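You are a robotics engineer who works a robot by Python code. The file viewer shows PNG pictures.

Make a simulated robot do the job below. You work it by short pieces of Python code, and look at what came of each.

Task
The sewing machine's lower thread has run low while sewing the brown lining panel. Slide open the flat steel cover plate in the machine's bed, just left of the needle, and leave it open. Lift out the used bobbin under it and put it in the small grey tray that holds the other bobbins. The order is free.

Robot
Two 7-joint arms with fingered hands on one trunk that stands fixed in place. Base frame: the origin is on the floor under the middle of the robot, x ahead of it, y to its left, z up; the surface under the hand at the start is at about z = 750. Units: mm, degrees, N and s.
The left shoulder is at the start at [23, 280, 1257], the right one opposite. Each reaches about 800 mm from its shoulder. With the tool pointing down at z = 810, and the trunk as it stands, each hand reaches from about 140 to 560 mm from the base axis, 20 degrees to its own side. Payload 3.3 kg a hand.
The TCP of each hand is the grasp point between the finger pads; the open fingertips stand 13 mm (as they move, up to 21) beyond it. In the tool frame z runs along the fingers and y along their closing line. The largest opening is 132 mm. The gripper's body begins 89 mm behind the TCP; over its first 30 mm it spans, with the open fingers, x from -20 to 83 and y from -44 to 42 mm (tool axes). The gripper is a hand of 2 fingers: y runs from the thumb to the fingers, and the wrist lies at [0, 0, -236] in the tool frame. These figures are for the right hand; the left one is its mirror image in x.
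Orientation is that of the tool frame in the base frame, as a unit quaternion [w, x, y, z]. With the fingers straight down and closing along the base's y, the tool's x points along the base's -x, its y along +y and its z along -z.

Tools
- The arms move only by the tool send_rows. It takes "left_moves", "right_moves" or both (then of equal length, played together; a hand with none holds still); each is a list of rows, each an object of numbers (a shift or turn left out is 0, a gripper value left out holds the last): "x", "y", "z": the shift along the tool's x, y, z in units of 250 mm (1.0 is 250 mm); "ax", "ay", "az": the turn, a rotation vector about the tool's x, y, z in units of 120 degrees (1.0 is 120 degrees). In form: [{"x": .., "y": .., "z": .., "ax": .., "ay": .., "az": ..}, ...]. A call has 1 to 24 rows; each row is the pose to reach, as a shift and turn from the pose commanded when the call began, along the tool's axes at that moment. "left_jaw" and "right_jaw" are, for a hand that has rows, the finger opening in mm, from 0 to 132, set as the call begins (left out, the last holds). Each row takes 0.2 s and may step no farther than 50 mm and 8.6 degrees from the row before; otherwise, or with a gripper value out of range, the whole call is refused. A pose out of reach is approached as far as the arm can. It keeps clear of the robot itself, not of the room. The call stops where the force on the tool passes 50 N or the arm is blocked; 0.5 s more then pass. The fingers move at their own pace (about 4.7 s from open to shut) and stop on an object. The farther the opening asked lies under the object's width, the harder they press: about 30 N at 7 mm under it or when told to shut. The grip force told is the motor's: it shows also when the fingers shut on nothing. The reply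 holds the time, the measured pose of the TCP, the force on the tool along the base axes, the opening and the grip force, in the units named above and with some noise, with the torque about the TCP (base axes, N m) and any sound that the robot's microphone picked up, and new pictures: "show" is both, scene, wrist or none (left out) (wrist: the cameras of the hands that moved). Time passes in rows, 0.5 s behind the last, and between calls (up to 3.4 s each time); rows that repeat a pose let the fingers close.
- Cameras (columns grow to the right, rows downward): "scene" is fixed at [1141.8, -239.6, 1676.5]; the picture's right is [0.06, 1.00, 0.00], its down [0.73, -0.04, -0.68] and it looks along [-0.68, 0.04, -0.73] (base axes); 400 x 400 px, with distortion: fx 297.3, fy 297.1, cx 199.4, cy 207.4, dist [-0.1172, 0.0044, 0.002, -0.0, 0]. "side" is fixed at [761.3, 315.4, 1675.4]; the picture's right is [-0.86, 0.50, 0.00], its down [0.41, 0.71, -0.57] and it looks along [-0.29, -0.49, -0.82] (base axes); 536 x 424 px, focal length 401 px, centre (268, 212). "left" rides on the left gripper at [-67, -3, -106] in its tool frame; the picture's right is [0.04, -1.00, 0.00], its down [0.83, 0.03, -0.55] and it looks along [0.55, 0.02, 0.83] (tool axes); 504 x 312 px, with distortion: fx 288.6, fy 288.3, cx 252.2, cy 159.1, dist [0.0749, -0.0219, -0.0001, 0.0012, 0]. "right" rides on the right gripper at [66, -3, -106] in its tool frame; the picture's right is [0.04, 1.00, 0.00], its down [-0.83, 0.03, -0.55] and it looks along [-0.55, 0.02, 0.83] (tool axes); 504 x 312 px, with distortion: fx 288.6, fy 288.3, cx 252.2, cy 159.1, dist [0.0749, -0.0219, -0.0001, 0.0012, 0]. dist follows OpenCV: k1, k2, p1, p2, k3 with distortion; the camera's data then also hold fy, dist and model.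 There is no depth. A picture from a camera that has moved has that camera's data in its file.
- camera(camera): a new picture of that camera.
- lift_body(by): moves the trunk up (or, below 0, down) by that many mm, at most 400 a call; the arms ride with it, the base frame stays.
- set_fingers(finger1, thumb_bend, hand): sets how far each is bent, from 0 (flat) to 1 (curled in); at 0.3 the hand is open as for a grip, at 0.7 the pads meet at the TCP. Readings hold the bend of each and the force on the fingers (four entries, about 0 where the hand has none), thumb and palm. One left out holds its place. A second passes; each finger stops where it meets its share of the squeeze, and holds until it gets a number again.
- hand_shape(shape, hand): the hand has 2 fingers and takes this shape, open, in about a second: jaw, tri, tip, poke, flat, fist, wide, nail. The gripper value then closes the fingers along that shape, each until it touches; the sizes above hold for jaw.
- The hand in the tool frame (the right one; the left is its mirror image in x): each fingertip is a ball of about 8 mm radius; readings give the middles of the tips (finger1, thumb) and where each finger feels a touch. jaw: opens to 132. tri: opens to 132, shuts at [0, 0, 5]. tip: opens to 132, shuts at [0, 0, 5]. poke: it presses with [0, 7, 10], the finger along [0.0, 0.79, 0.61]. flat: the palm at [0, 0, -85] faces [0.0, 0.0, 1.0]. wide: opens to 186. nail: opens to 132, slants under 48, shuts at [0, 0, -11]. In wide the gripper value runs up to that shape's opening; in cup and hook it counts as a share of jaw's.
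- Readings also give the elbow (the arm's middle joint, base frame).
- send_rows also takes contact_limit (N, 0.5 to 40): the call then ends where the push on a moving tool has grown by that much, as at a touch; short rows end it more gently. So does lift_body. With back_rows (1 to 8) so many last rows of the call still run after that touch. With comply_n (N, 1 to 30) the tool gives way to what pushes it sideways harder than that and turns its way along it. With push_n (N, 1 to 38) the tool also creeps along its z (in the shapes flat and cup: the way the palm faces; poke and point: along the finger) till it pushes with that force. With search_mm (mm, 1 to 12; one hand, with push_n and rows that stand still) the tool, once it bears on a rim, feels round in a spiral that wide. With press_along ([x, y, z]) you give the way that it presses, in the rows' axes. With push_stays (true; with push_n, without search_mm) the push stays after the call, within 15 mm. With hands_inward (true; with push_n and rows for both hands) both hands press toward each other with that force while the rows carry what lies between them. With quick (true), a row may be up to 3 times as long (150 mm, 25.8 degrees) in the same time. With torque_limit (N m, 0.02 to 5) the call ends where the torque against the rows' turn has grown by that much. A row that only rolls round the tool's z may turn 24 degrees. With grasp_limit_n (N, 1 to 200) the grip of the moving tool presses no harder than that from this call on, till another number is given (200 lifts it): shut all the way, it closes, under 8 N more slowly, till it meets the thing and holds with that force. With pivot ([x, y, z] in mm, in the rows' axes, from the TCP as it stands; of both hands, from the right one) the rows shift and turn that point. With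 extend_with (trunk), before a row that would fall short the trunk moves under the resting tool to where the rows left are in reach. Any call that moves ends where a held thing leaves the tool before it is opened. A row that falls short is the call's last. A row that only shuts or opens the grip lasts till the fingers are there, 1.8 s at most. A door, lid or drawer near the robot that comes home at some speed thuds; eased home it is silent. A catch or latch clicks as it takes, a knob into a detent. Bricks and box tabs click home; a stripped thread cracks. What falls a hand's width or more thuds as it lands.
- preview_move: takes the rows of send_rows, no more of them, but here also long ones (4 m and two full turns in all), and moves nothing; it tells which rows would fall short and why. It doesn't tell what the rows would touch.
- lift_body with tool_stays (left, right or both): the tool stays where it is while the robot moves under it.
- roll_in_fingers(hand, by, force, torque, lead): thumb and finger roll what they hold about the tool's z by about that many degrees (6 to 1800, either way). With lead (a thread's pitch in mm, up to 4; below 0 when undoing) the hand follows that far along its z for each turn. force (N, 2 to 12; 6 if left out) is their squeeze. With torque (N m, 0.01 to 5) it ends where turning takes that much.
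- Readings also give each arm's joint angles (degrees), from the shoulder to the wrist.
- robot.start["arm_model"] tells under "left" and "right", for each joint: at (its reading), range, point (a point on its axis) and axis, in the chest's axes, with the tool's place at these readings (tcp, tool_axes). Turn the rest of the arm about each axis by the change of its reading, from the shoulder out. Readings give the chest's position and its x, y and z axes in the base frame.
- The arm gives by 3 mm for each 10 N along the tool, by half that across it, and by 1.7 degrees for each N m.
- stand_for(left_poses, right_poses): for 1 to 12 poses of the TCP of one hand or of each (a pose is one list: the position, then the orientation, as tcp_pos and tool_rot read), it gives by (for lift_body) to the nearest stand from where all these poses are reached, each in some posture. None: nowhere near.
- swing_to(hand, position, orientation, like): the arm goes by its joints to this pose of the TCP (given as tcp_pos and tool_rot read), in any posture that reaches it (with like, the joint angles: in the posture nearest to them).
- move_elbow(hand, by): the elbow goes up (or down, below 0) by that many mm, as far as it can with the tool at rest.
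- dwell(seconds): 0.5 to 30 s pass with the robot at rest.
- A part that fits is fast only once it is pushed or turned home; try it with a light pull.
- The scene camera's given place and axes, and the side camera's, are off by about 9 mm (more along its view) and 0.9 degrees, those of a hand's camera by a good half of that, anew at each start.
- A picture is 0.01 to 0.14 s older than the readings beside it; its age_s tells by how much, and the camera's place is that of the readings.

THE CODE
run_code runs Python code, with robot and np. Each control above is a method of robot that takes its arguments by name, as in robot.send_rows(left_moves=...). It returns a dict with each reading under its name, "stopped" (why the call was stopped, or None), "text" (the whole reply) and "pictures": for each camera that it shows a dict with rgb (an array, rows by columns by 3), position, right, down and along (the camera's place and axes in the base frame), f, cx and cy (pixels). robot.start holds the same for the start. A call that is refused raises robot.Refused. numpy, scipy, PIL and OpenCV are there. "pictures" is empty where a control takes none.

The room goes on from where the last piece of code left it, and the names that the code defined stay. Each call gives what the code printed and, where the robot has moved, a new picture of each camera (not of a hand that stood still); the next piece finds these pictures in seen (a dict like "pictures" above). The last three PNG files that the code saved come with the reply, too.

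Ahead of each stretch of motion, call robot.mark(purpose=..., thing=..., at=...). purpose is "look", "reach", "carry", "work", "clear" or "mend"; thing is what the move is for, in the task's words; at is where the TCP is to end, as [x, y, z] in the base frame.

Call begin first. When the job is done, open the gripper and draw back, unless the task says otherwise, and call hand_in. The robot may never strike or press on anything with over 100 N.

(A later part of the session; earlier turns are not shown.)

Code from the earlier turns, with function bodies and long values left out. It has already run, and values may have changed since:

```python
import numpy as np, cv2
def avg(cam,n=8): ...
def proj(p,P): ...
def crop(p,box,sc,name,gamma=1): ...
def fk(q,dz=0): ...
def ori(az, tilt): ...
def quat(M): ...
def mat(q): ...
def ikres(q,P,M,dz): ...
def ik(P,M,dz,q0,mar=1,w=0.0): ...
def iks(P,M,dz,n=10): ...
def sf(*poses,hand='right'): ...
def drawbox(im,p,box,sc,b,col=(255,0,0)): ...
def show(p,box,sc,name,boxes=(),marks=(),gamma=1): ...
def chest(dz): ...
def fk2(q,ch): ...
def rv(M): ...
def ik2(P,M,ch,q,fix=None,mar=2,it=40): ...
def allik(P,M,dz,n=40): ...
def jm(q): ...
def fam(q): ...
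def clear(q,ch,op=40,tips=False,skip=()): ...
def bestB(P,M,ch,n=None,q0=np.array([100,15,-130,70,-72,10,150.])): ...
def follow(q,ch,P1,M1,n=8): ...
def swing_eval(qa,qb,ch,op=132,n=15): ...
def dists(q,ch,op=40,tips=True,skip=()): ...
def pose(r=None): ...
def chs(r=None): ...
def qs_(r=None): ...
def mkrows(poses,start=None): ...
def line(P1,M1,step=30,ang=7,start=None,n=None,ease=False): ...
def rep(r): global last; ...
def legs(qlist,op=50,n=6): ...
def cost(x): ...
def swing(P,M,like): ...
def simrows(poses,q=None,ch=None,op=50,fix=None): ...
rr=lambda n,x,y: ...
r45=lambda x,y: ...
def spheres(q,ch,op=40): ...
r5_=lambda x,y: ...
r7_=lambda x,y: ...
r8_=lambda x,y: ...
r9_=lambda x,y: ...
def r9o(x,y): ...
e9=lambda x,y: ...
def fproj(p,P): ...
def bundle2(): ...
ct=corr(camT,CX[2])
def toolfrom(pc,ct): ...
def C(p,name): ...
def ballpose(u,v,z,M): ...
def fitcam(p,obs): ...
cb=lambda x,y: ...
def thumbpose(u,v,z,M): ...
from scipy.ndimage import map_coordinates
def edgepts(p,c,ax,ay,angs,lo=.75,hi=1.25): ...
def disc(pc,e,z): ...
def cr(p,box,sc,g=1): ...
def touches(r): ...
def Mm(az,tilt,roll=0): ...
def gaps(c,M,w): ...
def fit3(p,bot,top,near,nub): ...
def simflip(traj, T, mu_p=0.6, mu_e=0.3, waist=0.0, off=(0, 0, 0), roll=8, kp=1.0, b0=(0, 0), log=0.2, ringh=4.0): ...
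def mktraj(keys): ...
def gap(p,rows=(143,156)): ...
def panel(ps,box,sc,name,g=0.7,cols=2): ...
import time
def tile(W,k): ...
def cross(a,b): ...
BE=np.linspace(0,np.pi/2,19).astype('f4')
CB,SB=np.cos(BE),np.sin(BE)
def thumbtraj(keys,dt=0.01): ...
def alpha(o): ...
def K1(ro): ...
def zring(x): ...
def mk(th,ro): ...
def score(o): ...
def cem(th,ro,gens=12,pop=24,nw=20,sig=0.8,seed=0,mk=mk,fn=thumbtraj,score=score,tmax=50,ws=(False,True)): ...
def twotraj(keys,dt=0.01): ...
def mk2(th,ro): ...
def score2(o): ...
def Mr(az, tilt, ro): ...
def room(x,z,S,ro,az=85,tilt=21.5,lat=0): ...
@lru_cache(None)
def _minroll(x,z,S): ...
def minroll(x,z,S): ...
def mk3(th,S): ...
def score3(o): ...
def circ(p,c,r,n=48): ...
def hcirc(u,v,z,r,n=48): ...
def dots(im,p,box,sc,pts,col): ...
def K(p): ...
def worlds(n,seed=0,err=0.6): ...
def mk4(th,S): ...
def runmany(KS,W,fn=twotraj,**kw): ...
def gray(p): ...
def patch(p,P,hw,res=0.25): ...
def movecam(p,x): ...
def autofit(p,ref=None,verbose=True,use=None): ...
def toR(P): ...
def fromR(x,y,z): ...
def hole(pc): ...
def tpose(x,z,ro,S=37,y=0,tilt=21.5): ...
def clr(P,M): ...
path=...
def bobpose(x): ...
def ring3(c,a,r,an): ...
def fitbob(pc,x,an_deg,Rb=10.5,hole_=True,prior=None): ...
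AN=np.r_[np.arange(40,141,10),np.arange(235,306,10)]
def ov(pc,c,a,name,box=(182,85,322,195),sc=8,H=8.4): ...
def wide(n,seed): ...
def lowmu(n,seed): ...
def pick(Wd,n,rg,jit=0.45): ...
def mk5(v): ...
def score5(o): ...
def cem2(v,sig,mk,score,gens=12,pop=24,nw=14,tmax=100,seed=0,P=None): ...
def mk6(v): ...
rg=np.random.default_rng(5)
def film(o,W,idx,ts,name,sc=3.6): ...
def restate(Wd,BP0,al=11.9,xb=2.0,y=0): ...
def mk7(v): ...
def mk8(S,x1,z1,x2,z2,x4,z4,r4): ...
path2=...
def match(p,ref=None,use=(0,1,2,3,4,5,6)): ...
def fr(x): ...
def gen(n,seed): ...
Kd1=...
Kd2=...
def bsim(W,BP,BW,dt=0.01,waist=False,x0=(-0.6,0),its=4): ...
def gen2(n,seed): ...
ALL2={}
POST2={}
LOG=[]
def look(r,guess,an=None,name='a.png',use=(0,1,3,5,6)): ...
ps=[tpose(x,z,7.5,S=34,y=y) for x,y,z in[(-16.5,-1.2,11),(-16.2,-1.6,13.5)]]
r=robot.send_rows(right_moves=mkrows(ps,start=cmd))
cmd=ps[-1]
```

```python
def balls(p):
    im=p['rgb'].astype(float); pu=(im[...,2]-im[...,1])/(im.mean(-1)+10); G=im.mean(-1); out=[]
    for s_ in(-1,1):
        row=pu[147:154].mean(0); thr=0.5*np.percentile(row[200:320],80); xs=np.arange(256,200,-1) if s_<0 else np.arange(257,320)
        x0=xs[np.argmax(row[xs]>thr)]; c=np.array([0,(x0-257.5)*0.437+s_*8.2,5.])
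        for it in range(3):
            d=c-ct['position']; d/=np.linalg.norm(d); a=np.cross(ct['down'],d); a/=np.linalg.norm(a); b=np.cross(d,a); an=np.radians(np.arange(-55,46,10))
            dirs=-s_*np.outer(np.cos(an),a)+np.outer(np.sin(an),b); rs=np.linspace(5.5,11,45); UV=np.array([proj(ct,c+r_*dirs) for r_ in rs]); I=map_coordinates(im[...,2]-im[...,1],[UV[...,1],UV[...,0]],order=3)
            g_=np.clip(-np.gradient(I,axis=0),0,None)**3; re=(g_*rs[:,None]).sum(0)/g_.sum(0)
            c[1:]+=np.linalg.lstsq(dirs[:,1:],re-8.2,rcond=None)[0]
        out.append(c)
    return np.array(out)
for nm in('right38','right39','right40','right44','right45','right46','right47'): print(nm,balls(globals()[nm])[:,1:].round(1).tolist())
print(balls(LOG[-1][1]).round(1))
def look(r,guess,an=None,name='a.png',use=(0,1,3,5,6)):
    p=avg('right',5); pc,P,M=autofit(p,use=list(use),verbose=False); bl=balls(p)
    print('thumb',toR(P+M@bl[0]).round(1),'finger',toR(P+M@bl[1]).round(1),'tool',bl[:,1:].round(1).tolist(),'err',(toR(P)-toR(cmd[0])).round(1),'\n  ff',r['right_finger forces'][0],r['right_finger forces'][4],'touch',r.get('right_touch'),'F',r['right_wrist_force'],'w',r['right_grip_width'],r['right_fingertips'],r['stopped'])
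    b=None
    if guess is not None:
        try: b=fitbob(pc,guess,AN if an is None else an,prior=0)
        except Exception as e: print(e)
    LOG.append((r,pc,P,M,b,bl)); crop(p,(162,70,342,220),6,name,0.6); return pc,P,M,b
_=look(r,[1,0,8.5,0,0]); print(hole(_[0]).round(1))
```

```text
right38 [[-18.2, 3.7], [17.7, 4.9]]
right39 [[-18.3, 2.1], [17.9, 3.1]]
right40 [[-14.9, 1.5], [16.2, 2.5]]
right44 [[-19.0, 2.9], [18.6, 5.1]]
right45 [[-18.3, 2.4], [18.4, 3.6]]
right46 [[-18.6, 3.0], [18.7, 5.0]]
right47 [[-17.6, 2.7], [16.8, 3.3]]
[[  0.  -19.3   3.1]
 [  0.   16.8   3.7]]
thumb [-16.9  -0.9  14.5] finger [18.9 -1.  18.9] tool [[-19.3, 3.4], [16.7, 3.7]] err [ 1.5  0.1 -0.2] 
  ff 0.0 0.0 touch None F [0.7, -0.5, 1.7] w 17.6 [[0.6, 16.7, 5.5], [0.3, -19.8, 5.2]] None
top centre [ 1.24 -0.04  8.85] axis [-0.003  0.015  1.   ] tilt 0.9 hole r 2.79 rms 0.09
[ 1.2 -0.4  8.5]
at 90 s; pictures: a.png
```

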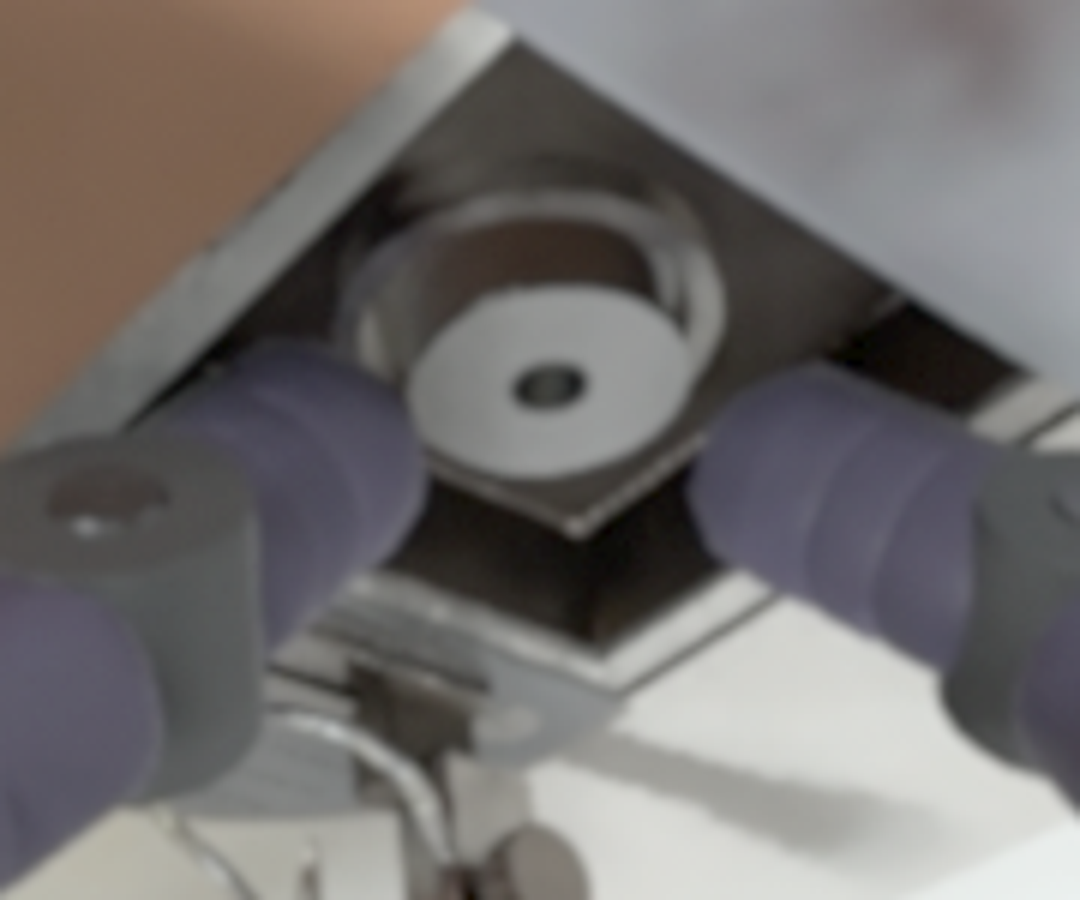

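```python
P3={}
for w_ in(False,True):
    W,o=ALL2[w_]; al=alpha(o); m=(al[21]<18)&(al[-1]<25)&(al[29]>7)|((al[21]<18)&(al[21]>7)&(al[-1]>9)&(al[-1]<20)&(o[-1,:,0]>0.3))
    P3[w_]={k:v[m] for k,v in W.items() if k!='st'}; print(m.sum(),{k:np.percentile(W[k][m],[15,50,85]).round(2).tolist() for k in('dl','mup','mue','nx','nl','hr','rp','re')})
def pick(Wd,n,rg,jit=0.35):
    i=rg.integers(0,len(Wd['m']),n); W={k:v[i].copy() for k,v in Wd.items()}; W['off']=W['off']+rg.normal(0,jit,(n,3)); W['off'][:,1]=rg.normal(0,0.9,n); return W
def mk9(S,x1,z1,x2,z2,x4,z4,r4):
    return [(0,x1,19,S,r4),(0.4,x1,z1,S,r4),(1.0,x2,z2,S,r4),(1.6,x4,z4,S,r4),(2.2,x4,z4,S,r4)]
cand=[(S,x1,14.5,x2,z2,-15,8.3,r4) for S in(27,29,31,33) for (x1,x2,z2) in((-7.5,-11,10),(-9,-12,10),(-10.5,-13,10)) for r4 in(2,7)]
res=[]; t0=time.time()
for w_,n in((False,80),(True,40)):
    W=pick(P3[w_],n,rg); o=runmany([mk9(*c) for c in cand],W,waist=w_,x0=(1.2,0)); al=alpha(o[-1]); res+= [(al>42).mean(1),(al>25).mean(1)]
for c,x in zip(cand,np.array(res).T): print(c,x.round(2))
print(time.time()-t0)
```

```text
53 {'dl': [2.53, 3.95, 5.24], 'mup': [0.23, 0.34, 0.51], 'mue': [0.18, 0.25, 0.36], 'nx': [0.26, 0.92, 1.63], 'nl': [9.67, 10.55, 11.14], 'hr': [3.38, 4.04, 4.9], 'rp': [0.0, 0.85, 3.39], 're': [0.0, 0.0, 2.2]}
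36 {'dl': [2.01, 3.56, 5.55], 'mup': [0.22, 0.3, 0.48], 'mue': [0.18, 0.23, 0.38], 'nx': [0.13, 0.82, 1.66], 'nl': [9.51, 10.67, 11.33], 'hr': [3.21, 4.13, 4.99], 'rp': [0.0, 0.0, 3.93], 're': [0.0, 0.0, 2.91]}
(27, -7.5, 14.5, -11, 10, -15, 8.3, 2) [0.14 0.19 0.15 0.18]
(27, -7.5, 14.5, -11, 10, -15, 8.3, 7) [0.11 0.25 0.12 0.2 ]
(27, -9, 14.5, -12, 10, -15, 8.3, 2) [0.14 0.21 0.15 0.15]
(27, -9, 14.5, -12, 10, -15, 8.3, 7) [0.16 0.32 0.12 0.22]
(27, -10.5, 14.5, -13, 10, -15, 8.3, 2) [0.02 0.04 0.05 0.05]
(27, -10.5, 14.5, -13, 10, -15, 8.3, 7) [0.01 0.02 0.05 0.05]
(29, -7.5, 14.5, -11, 10, -15, 8.3, 2) [0.5  0.61 0.4  0.52]
(29, -7.5, 14.5, -11, 10, -15, 8.3, 7) [0.5  0.68 0.4  0.68]
(29, -9, 14.5, -12, 10, -15, 8.3, 2) [0.57 0.7  0.5  0.68]
(29, -9, 14.5, -12, 10, -15, 8.3, 7) [0.57 0.76 0.55 0.72]
(29, -10.5, 14.5, -13, 10, -15, 8.3, 2) [0.22 0.3  0.22 0.38]
(29, -10.5, 14.5, -13, 10, -15, 8.3, 7) [0.24 0.36 0.3  0.38]
(31, -7.5, 14.5, -11, 10, -15, 8.3, 2) [0.57 0.71 0.5  0.62]
(31, -7.5, 14.5, -11, 10, -15, 8.3, 7) [0.56 0.71 0.42 0.6 ]
(31, -9, 14.5, -12, 10, -15, 8.3, 2) [0.72 0.82 0.57 0.8 ]
(31, -9, 14.5, -12, 10, -15, 8.3, 7) [0.6  0.85 0.5  0.75]
(31, -10.5, 14.5, -13, 10, -15, 8.3, 2) [0.38 0.46 0.35 0.35]
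(31, -10.5, 14.5, -13, 10, -15, 8.3, 7) [0.29 0.46 0.35 0.38]
(33, -7.5, 14.5, -11, 10, -15, 8.3, 2) [0.38 0.7  0.42 0.57]
(33, -7.5, 14.5, -11, 10, -15, 8.3, 7) [0.51 0.64 0.4  0.5 ]
(33, -9, 14.5, -12, 10, -15, 8.3, 2) [0.55 0.81 0.48 0.68]
(33, -9, 14.5, -12, 10, -15, 8.3, 7) [0.57 0.72 0.4  0.6 ]
(33, -10.5, 14.5, -13, 10, -15, 8.3, 2) [0.36 0.46 0.22 0.28]
(33, -10.5, 14.5, -13, 10, -15, 8.3, 7) [0.34 0.45 0.12 0.2 ]
35.04499363899231
at 90 s; pictures: none, as the robot has not moved
```

```python
pc_,Pn,Mn,_b=_
ps=[tpose(x,z,ro,S=31,y=y) for x,y,z,ro in[(-13,-2,17.5,7),(-11,-2.6,18.5,5.5),(-9,-3,17.5,4)]]
robot.mark(purpose='mend',thing='used bobbin',at=[float(x) for x in ps[-1][0].round()])
r=robot.send_rows(right_moves=mkrows(ps,start=((Pn+cmd[0])/2,cmd[1])),right_jaw=14.3,grasp_limit_n=12); rep(r); cmd=ps[-1]
AN2=np.r_[np.arange(20,131,10),np.arange(280,341,10)]
_=look(r,[1,0,8.7,0,0],AN2)
```

```text
t 90.7 stopped None tcp [ 441.9 -337.7  761.1] M [-14.7   3.8 761.1] az 83.3 tilt 22.0 yz 4.2
  F [-0.1, -0.3, 0.7] T [-0.02, 0.0, -0.02] w 13.8 gf 0.0 ff [0.0, 0.0, 0.0, 0.0, 0.1, 0.1] tips [[-0.1, 15.0, 4.7], [0.2, -15.6, 4.4]]
  q [ 105.6   19.  -128.5   86.6  -75.5    2.5  160.9] chest [17.1, -0.2, 1107.3] [0.9981, 0.0, -0.0622] clear (0, 'body', 'h2') fkerr [-3.1  0.8  4.7]
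thumb [-9.  -2.2 19.9] finger [21.4 -2.8 20.6] tool [[-15.8, 2.7], [14.5, 4.3]] err [ 0.2 -0.1  0.3] 
  ff 0.0 0.1 touch None F [-0.1, -0.3, 0.7] w 13.8 [[-0.1, 15.0, 4.7], [0.2, -15.6, 4.4]] None
top centre [ 1.25 -0.02  8.88] axis [-0.007  0.018  1.   ] tilt 1.1 hole r 2.79 rms 0.12
at 91 s; pictures: scene, right, side, a.png
```

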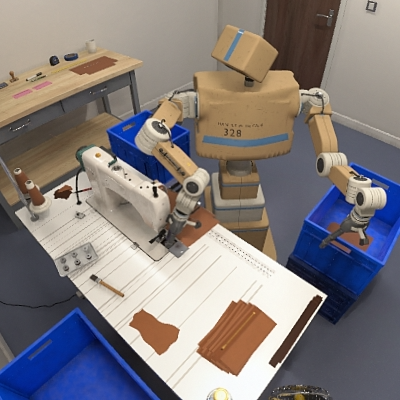

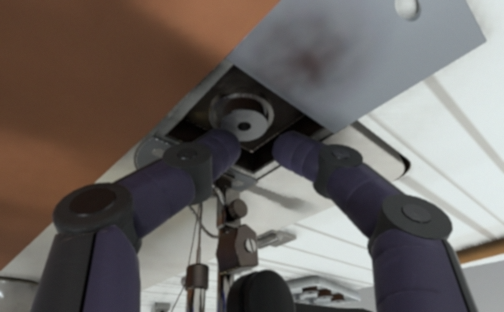

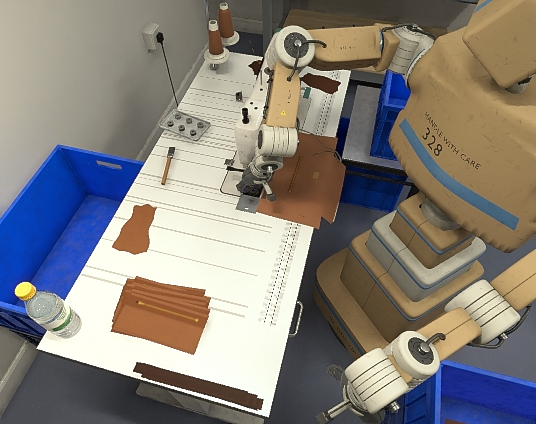

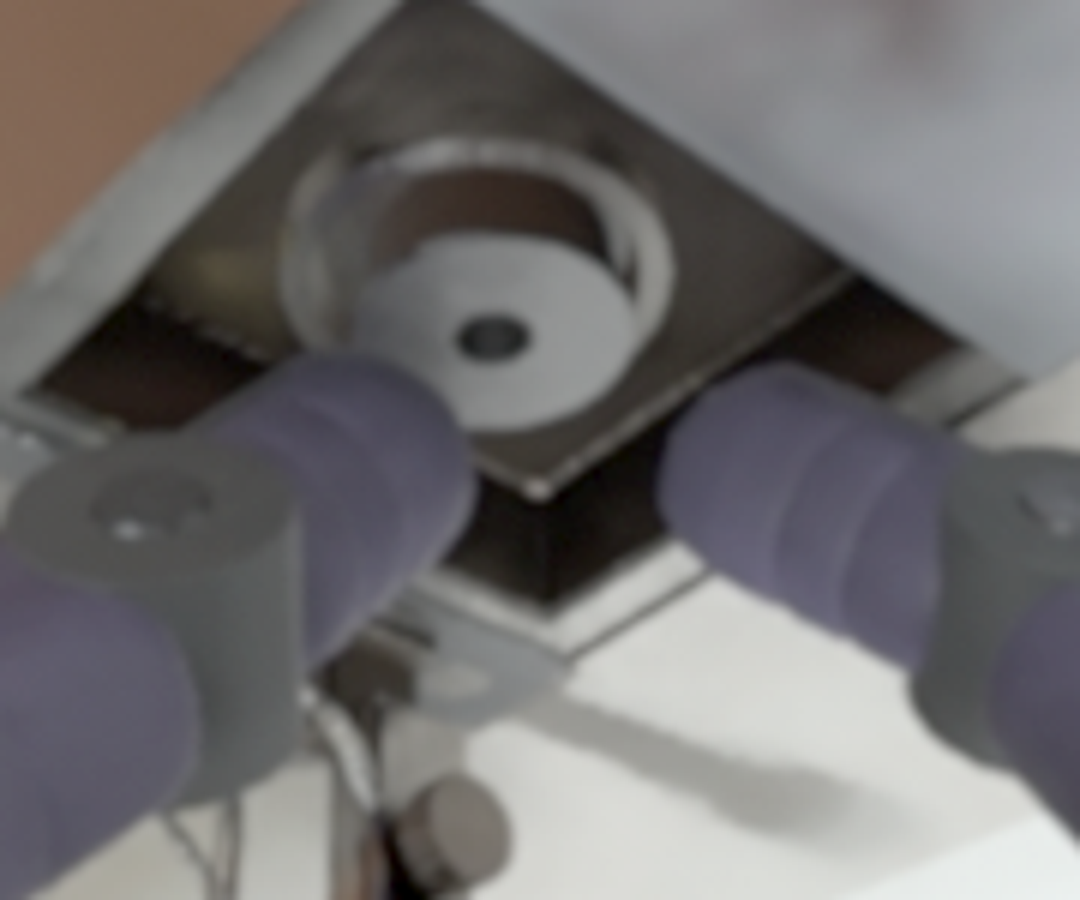

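```python
def step(x,z,y=-3,ro=4,tilt=22.3,n=1,name='a.png',guess=None,S=31,**kw):
    global cmd,r
    tg=tpose(x,z,ro,S=S,y=y,tilt=tilt)
    r=robot.send_rows(right_moves=mkrows(line(*tg,n=n,start=cmd),start=cmd),**kw); cmd=tg
    globals()['last']=r; print('t',r['t'],'cmd',(x,y,z))
    b=LOG[-1][4]; g_=guess or ([*b[0],np.arcsin(b[1][0]),np.arcsin(b[1][1])] if b else None)
    return look(r,g_,AN2,name)
robot.mark(purpose='work',thing='used bobbin',at=[float(x) for x in tpose(-15,8.3,4,S=31,y=-3)[0].round()])
for z,nm in((15.5,'a.png'),(14,'b.png'),(12.5,'c.png')):
    step(-9,z,name=nm)
    if r['right_finger forces'][4]>0.5: break
```

```text
t 91.2 cmd (-9, -3, 15.5)
thumb [-8.5 -2.7 18.2] finger [22.2 -3.4 18.6] tool [[-15.9, 2.3], [14.7, 4.2]] err [ 0.8 -0.7  0.3] 
  ff 0.1 0.0 touch None F [-0.5, -0.2, 0.1] w 14.2 [[-0.1, 15.0, 4.7], [0.2, -15.6, 4.4]] None
top centre [1.26 0.02 8.97] axis [-0.002  0.015  1.   ] tilt 0.8 hole r 2.79 rms 0.15
t 91.8 cmd (-9, -3, 14)
thumb [-8.6 -2.6 17.4] finger [21.6 -3.4 17.5] tool [[-15.4, 1.8], [14.8, 4.0]] err [ 0.2 -0.8  0.4] 
  ff 0.0 2.6 touch [None, [3.3, -15.8, 11.6]] F [0.8, -0.8, 2.0] w 14.1 [[-0.1, 15.0, 4.7], [0.2, -15.4, 3.5]] None
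top centre [ 1.29 -0.02  8.99] axis [-0.024  0.016  1.   ] tilt 1.6 hole r 2.77 rms 0.14
at 92 s; pictures: scene, right, side, a.png, b.png
```

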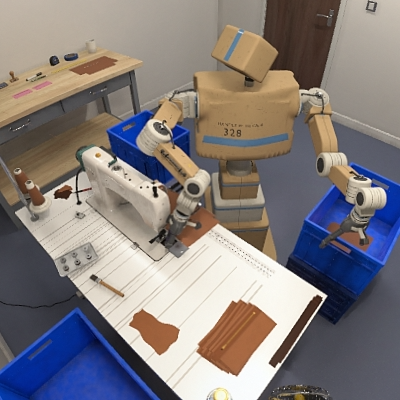

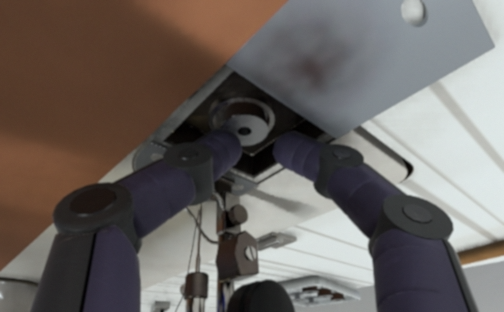

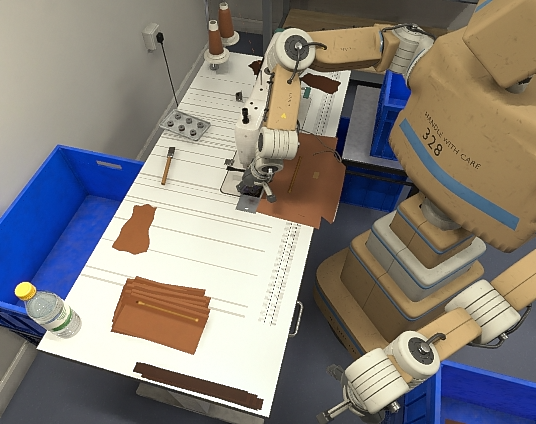

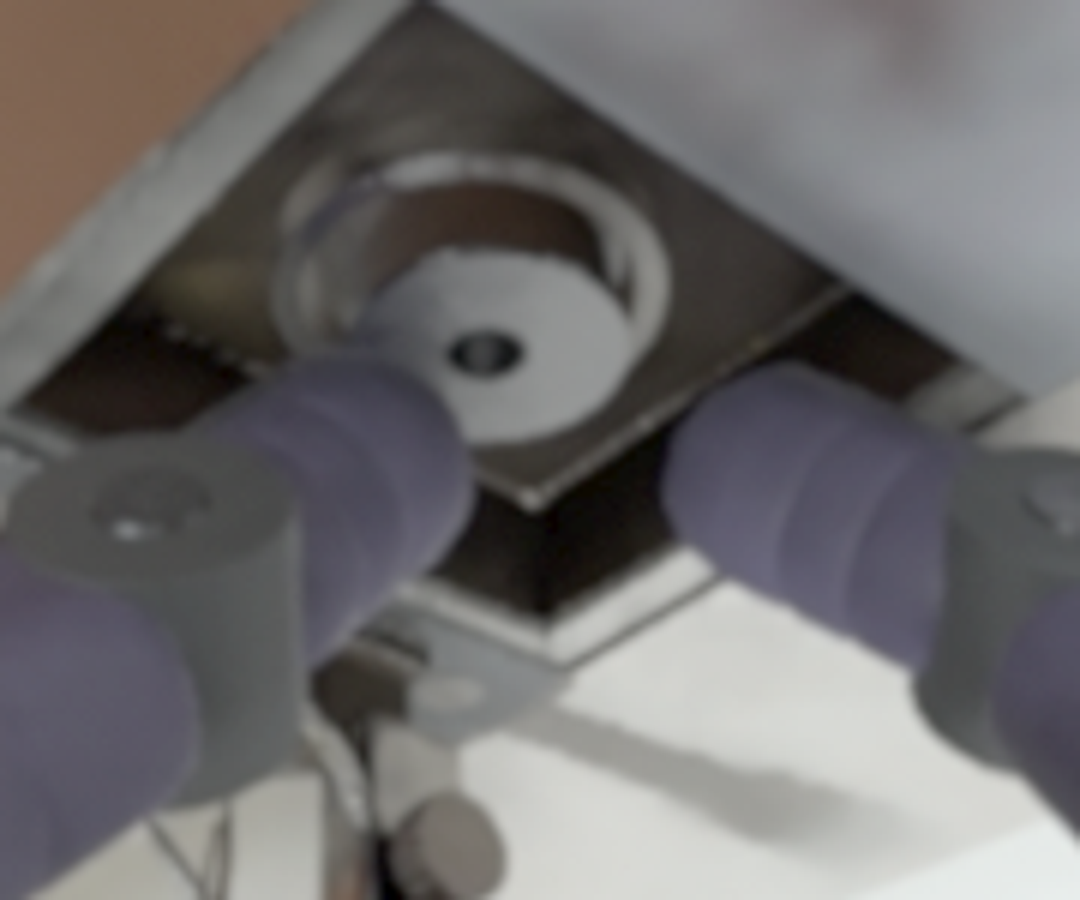

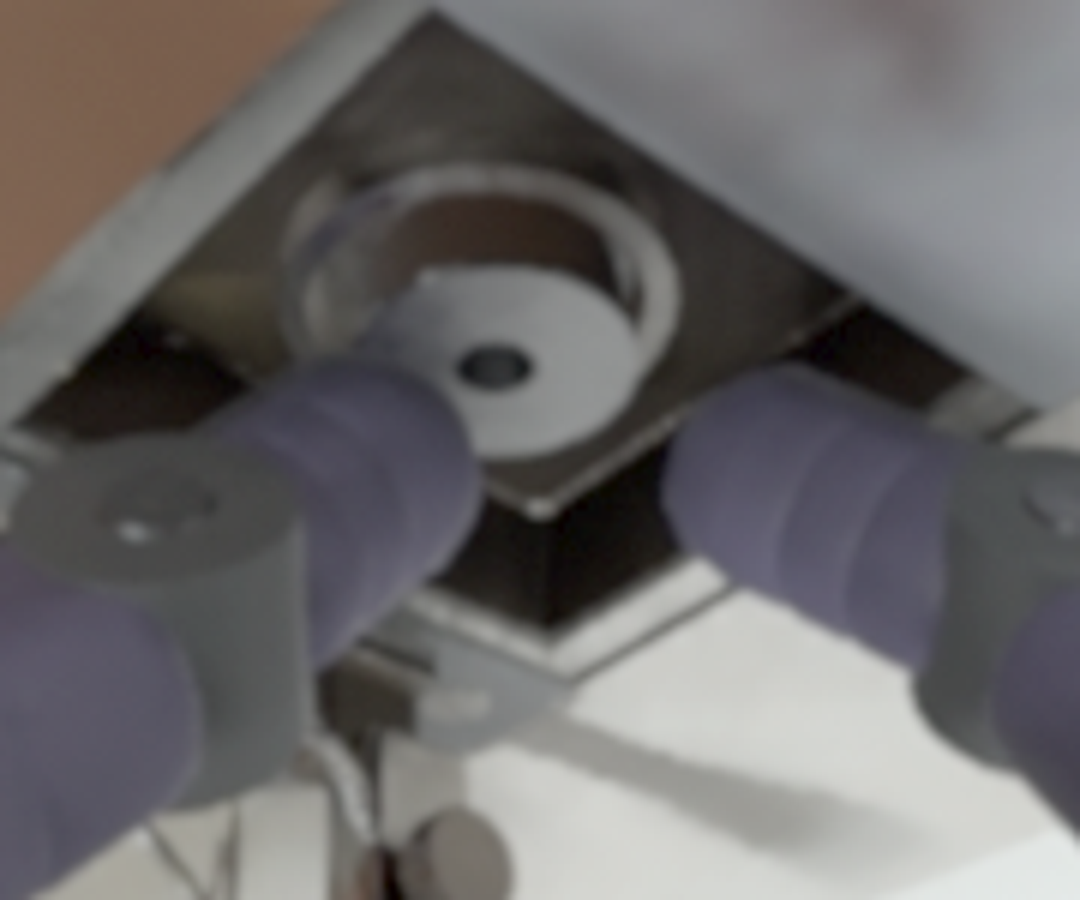

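```python
for (x,z),nm in(((-10.5,13.8),'a.png'),((-11.7,13.3),'b.png')):
    pc_,Pn,Mn,b=step(x,z,y=-2.2,name=nm,guess=[0.5,0,9.8,-0.15,0])
    if b[1][2]<0.94: break
```

```text
t 92.5 cmd (-10.5, -2.2, 13.8)
thumb [-9.3 -1.  18. ] finger [21.2 -1.8 18.1] tool [[-15.7, 1.6], [14.8, 3.8]] err [ 1.3 -0.1  1.1] 
  ff 0.0 3.7 touch [None, [3.4, -16.2, 12.6]] F [-0.5, 0.6, 3.2] w 14.1 [[-0.1, 15.0, 4.7], [0.2, -15.4, 3.5]] None
top centre [0.68 0.19 8.16] axis [-0.017  0.024  1.   ] tilt 1.7 hole r 2.75 rms 0.14
t 93.0 cmd (-11.7, -2.2, 13.3)
thumb [-11.   -0.7  17.3] finger [19.2 -1.7 17.3] tool [[-15.3, 1.4], [14.8, 3.8]] err [0.4 0.1 0.7] 
  ff 0.1 3.2 touch [None, [2.8, -13.9, 11.1]] F [0.2, -0.1, 3.4] w 14.1 [[-0.1, 15.0, 4.7], [0.2, -15.4, 3.5]] None
top centre [-0.93  0.15  9.59] axis [-0.178  0.016  0.984] tilt 10.3 hole r 2.82 rms 0.14
at 93 s; pictures: scene, side, a.png, b.png
```

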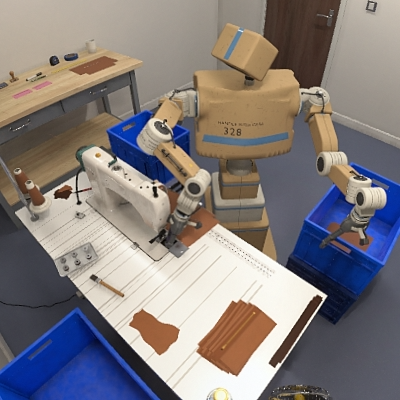

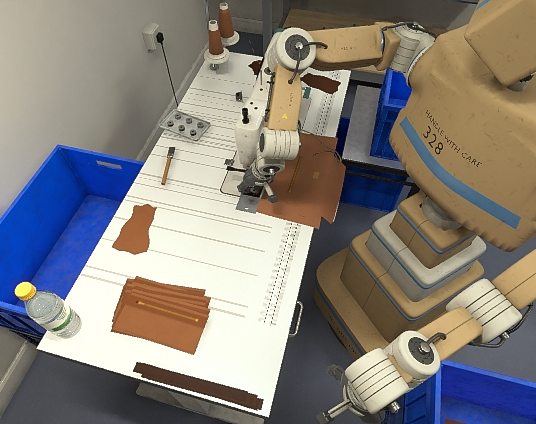

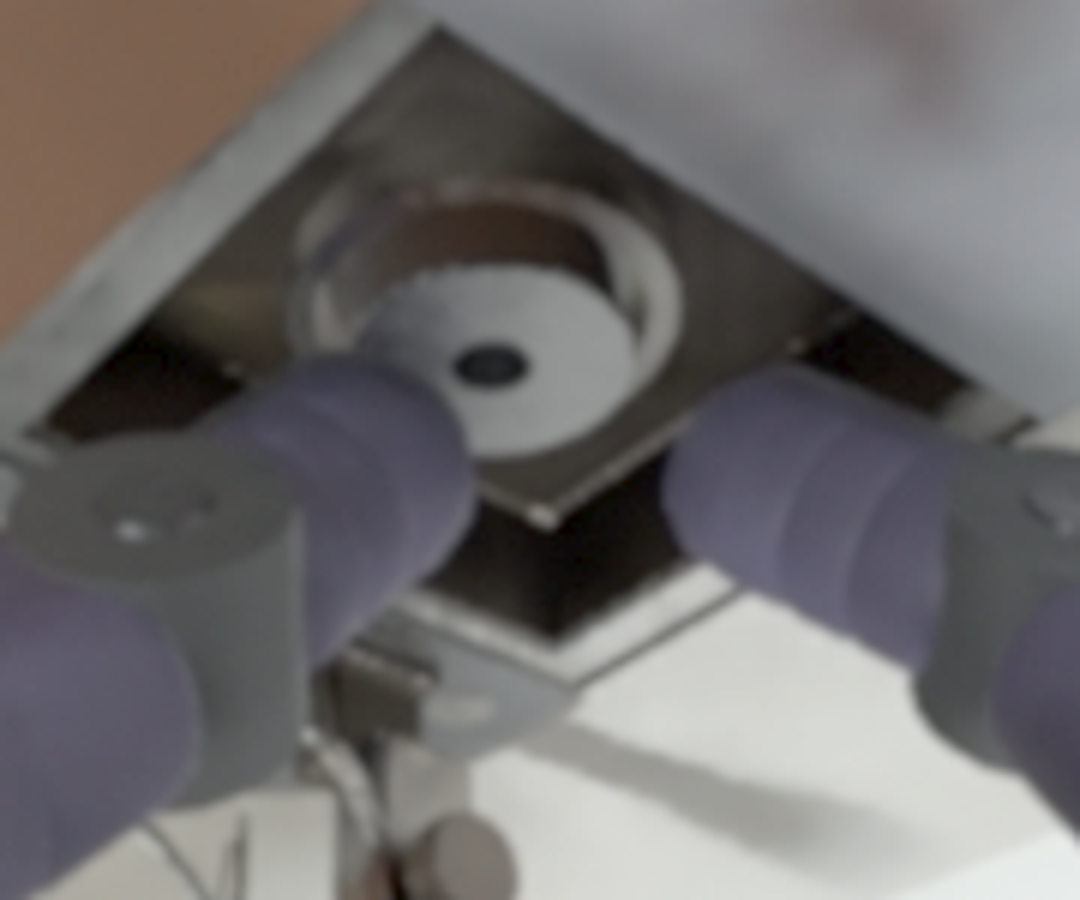

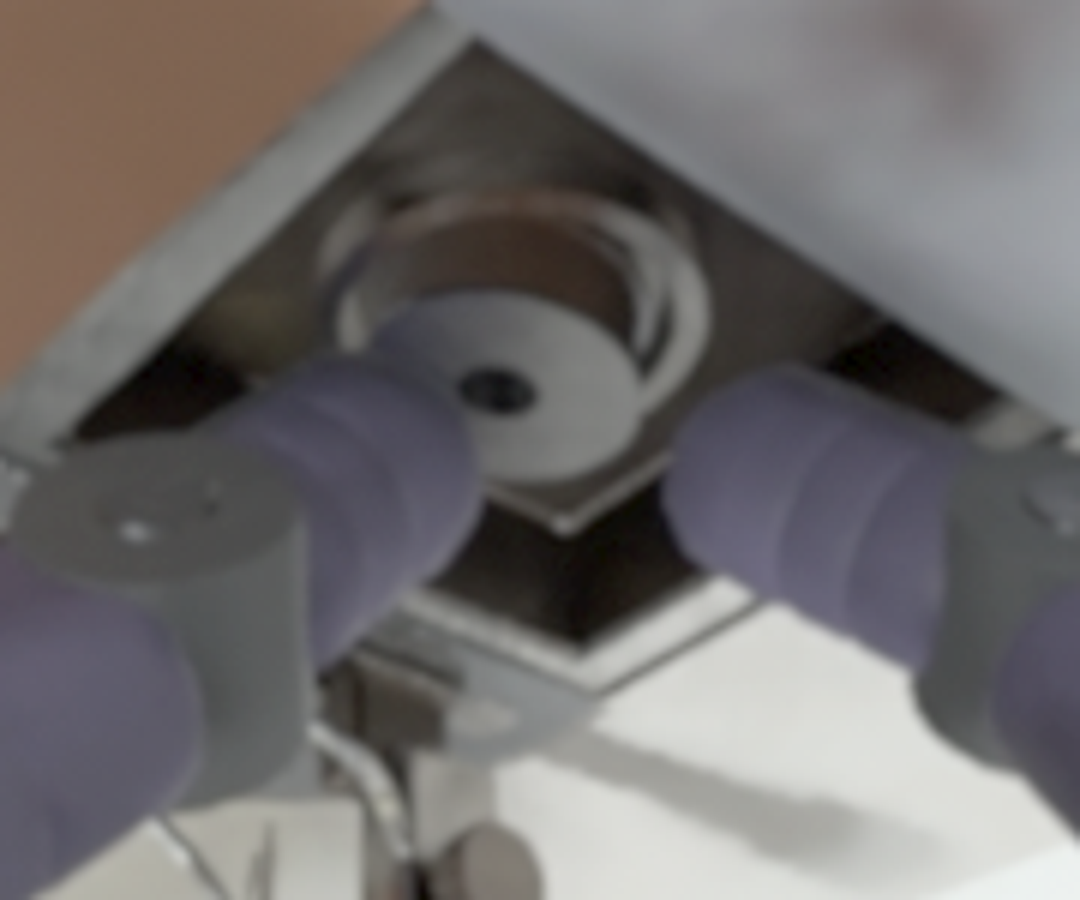

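```python
for (x,z),nm,g_ in(((-12.9,13.0),'a.png',[-2.2,0,10.8,-0.33,0]),((-14,12.6),'b.png',[-3.5,0,11.5,-0.45,0])):
    pc_,Pn,Mn,b=step(x,z,y=-2.0,name=nm,guess=g_)
    if r['right_finger forces'][4]<1.5 or r['right_finger forces'][0]>0.3: break
```

```text
t 93.8 cmd (-12.9, -2.0, 13.0)
thumb [-12.4  -0.6  16.5] finger [18.5 -1.3 17. ] tool [[-16.0, 2.1], [14.9, 3.7]] err [0.9 0.2 0.8] 
  ff 0.1 3.3 touch [None, [2.0, -13.6, 11.4]] F [-0.6, 0.5, 3.4] w 13.6 [[-0.1, 15.0, 4.7], [0.2, -15.8, 5.0]] None
top centre [-2.65 -0.14 10.63] axis [-0.323  0.022  0.946] tilt 18.9 hole r 2.71 rms 0.21
t 94.4 cmd (-14, -2.0, 12.6)
thumb [-15.3  -0.   16.7] finger [17.1 -1.2 16.3] tool [[-17.4, 0.4], [14.9, 3.4]] err [0.6 0.2 0.1] 
  ff 0.1 1.7 touch [None, [1.4, -13.5, 10.0]] F [0.3, -0.7, 1.8] w 15.7 [[-0.1, 15.0, 4.7], [-0.6, -16.9, 5.0]] None
top centre [-4.87  0.05 11.98] axis [-0.558  0.033  0.829] tilt 34.0 hole r 2.75 rms 0.32
at 94 s; pictures: scene, side, a.png, b.png
```

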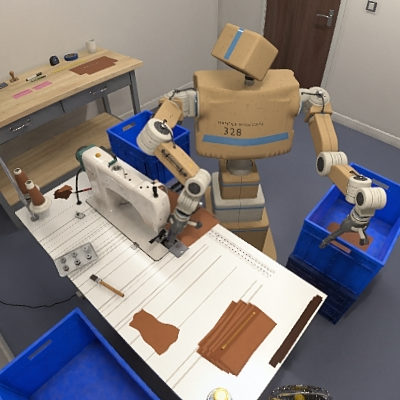

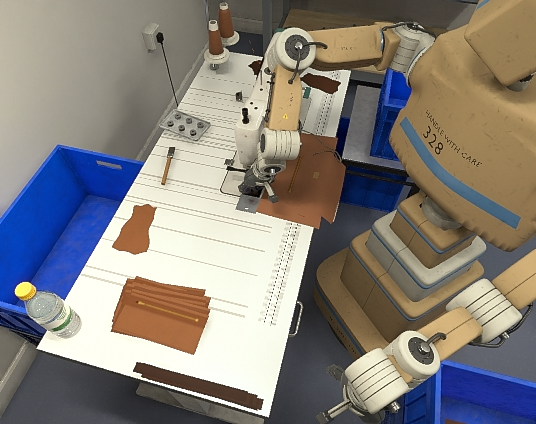

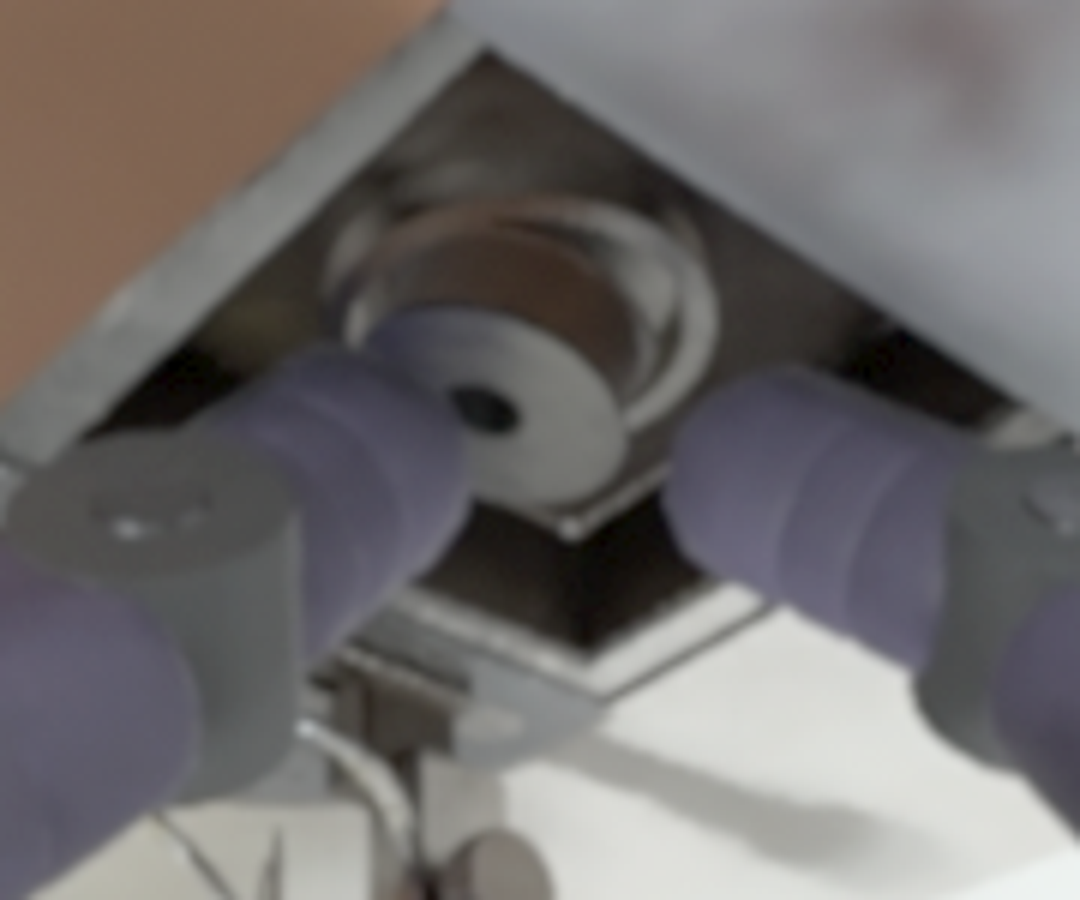

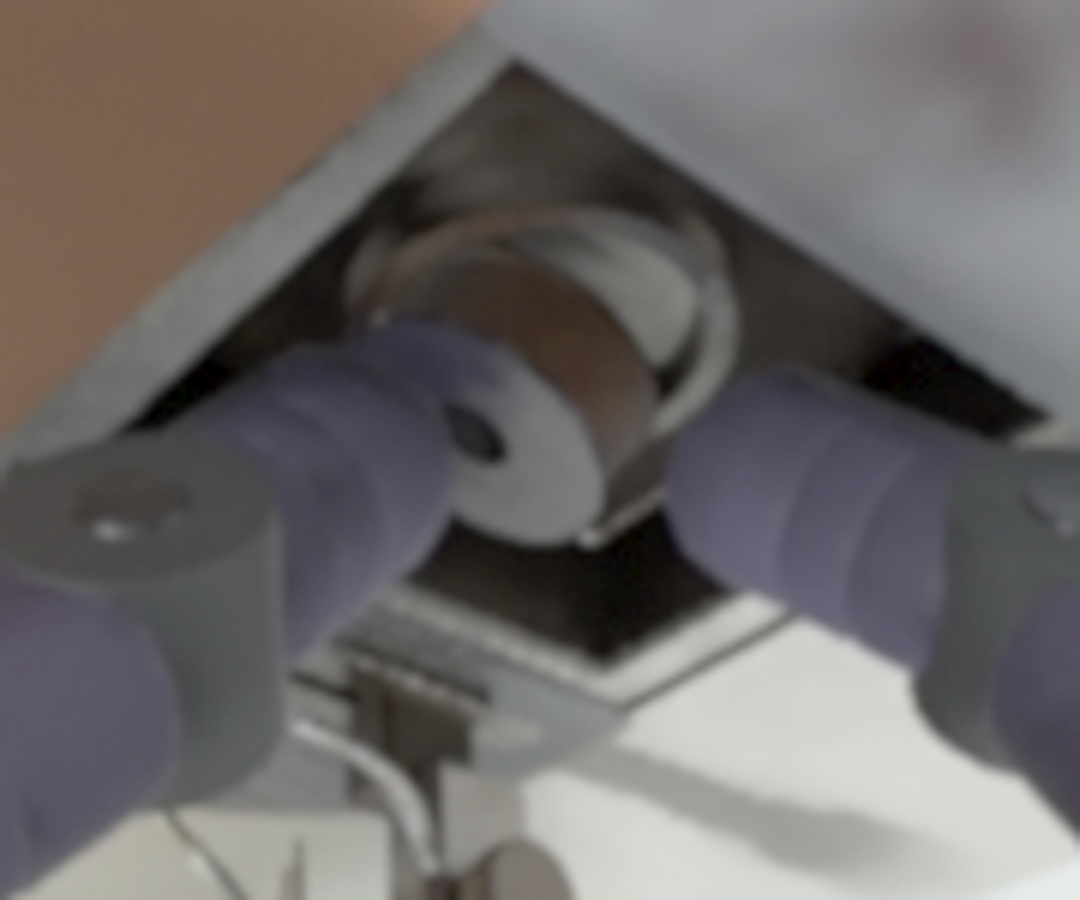

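```python
AN2=np.r_[np.arange(0,111,10),np.arange(290,351,10)]
pc_,Pn,Mn,b=step(-14.6,11.6,y=-2.0,ro=1.5,n=2,name='a.png',guess=[-6.5,0,12.6,-0.75,0])
```

```text
t 95.1 cmd (-14.6, -2.0, 11.6)
thumb [-15.1  -0.4  16.4] finger [16.6 -1.4 14.9] tool [[-16.8, 0.5], [14.9, 3.2]] err [ 0.5 -0.1  0.8] 
  ff 0.0 2.2 touch [None, [2.3, -12.3, 9.8]] F [-0.4, 1.0, 2.2] w 14.3 [[-0.1, 15.0, 4.7], [0.0, -15.4, 5.5]] None
top centre [-6.53  6.54 16.5 ] axis [-0.679 -0.1    0.727] tilt 43.3 hole r 2.93 rms 0.8
at 95 s; pictures: scene, side, a.png
```

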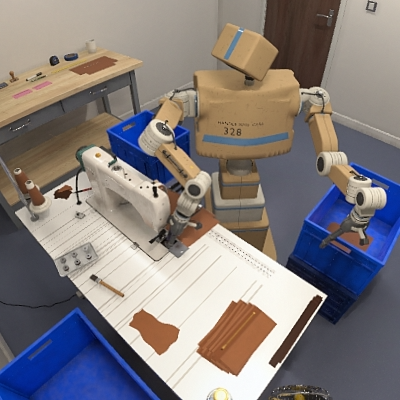

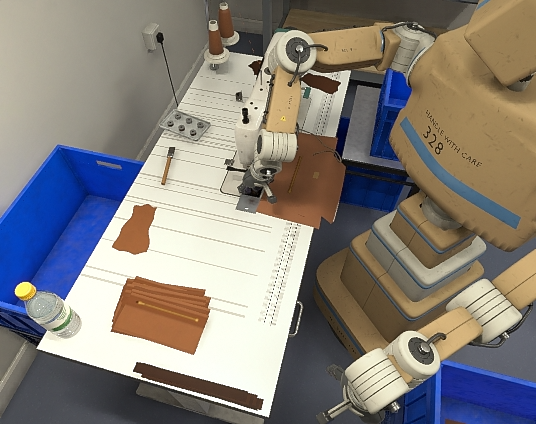

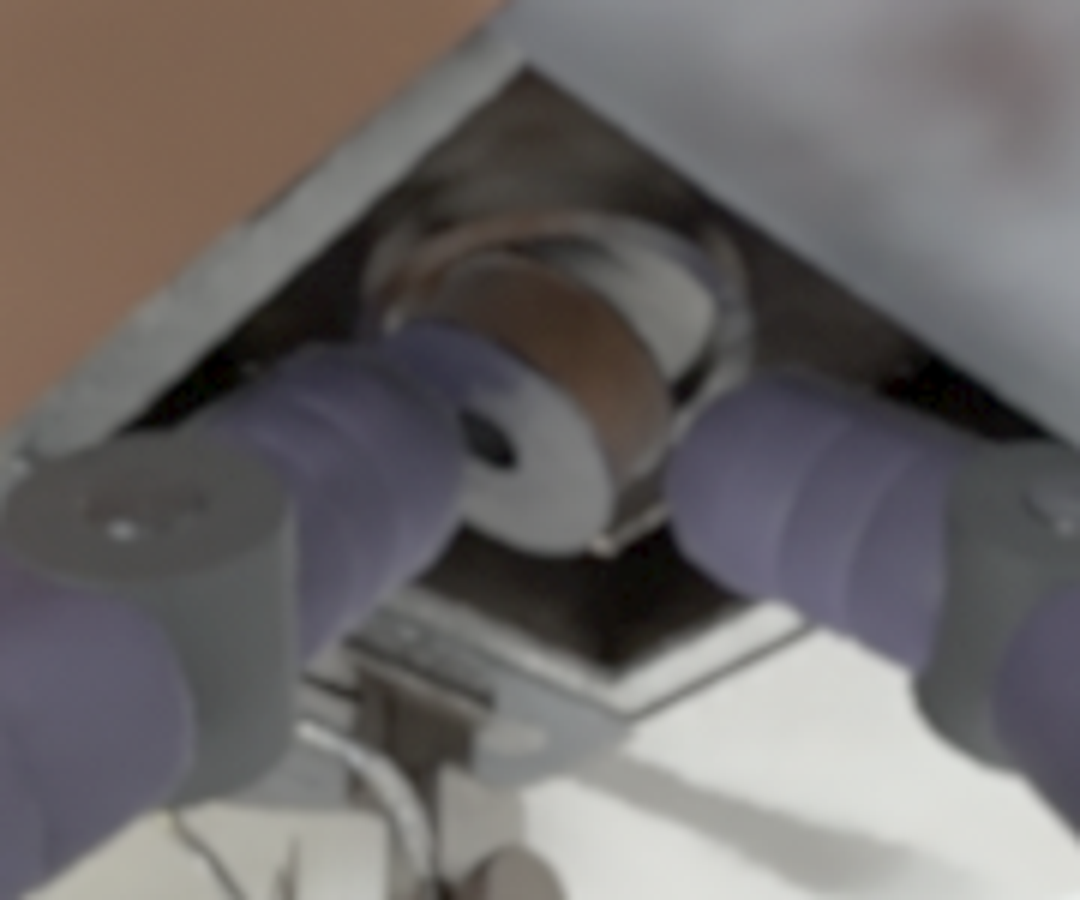

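```python
AN2=np.r_[np.arange(0,51,10),np.arange(270,351,10)]
pc_,Pn,Mn,b=step(-15.3,10.4,y=-2.0,ro=-1.5,n=2,name='a.png',guess=[-5.5,0,12.3,-0.68,0])
```

```text
t 96.0 cmd (-15.3, -2.0, 10.4)
thumb [-13.7  -0.2  16.5] finger [16.  -1.5 13.2] tool [[-15.8, 0.3], [13.8, 3.4]] err [ 1.6 -0.1  1.9] 
  ff 3.0 3.2 touch [[5.4, 11.6, 14.1], [2.1, -11.7, 9.8]] F [-0.7, 0.3, 6.3] w 14.4 [[-0.2, 14.1, 5.2], [-0.1, -14.5, 4.5]] None
top centre [-5.22  0.78 12.27] axis [-0.557 -0.074  0.827] tilt 34.2 hole r 2.96 rms 0.51
at 96 s; pictures: scene, right, side, a.png
```

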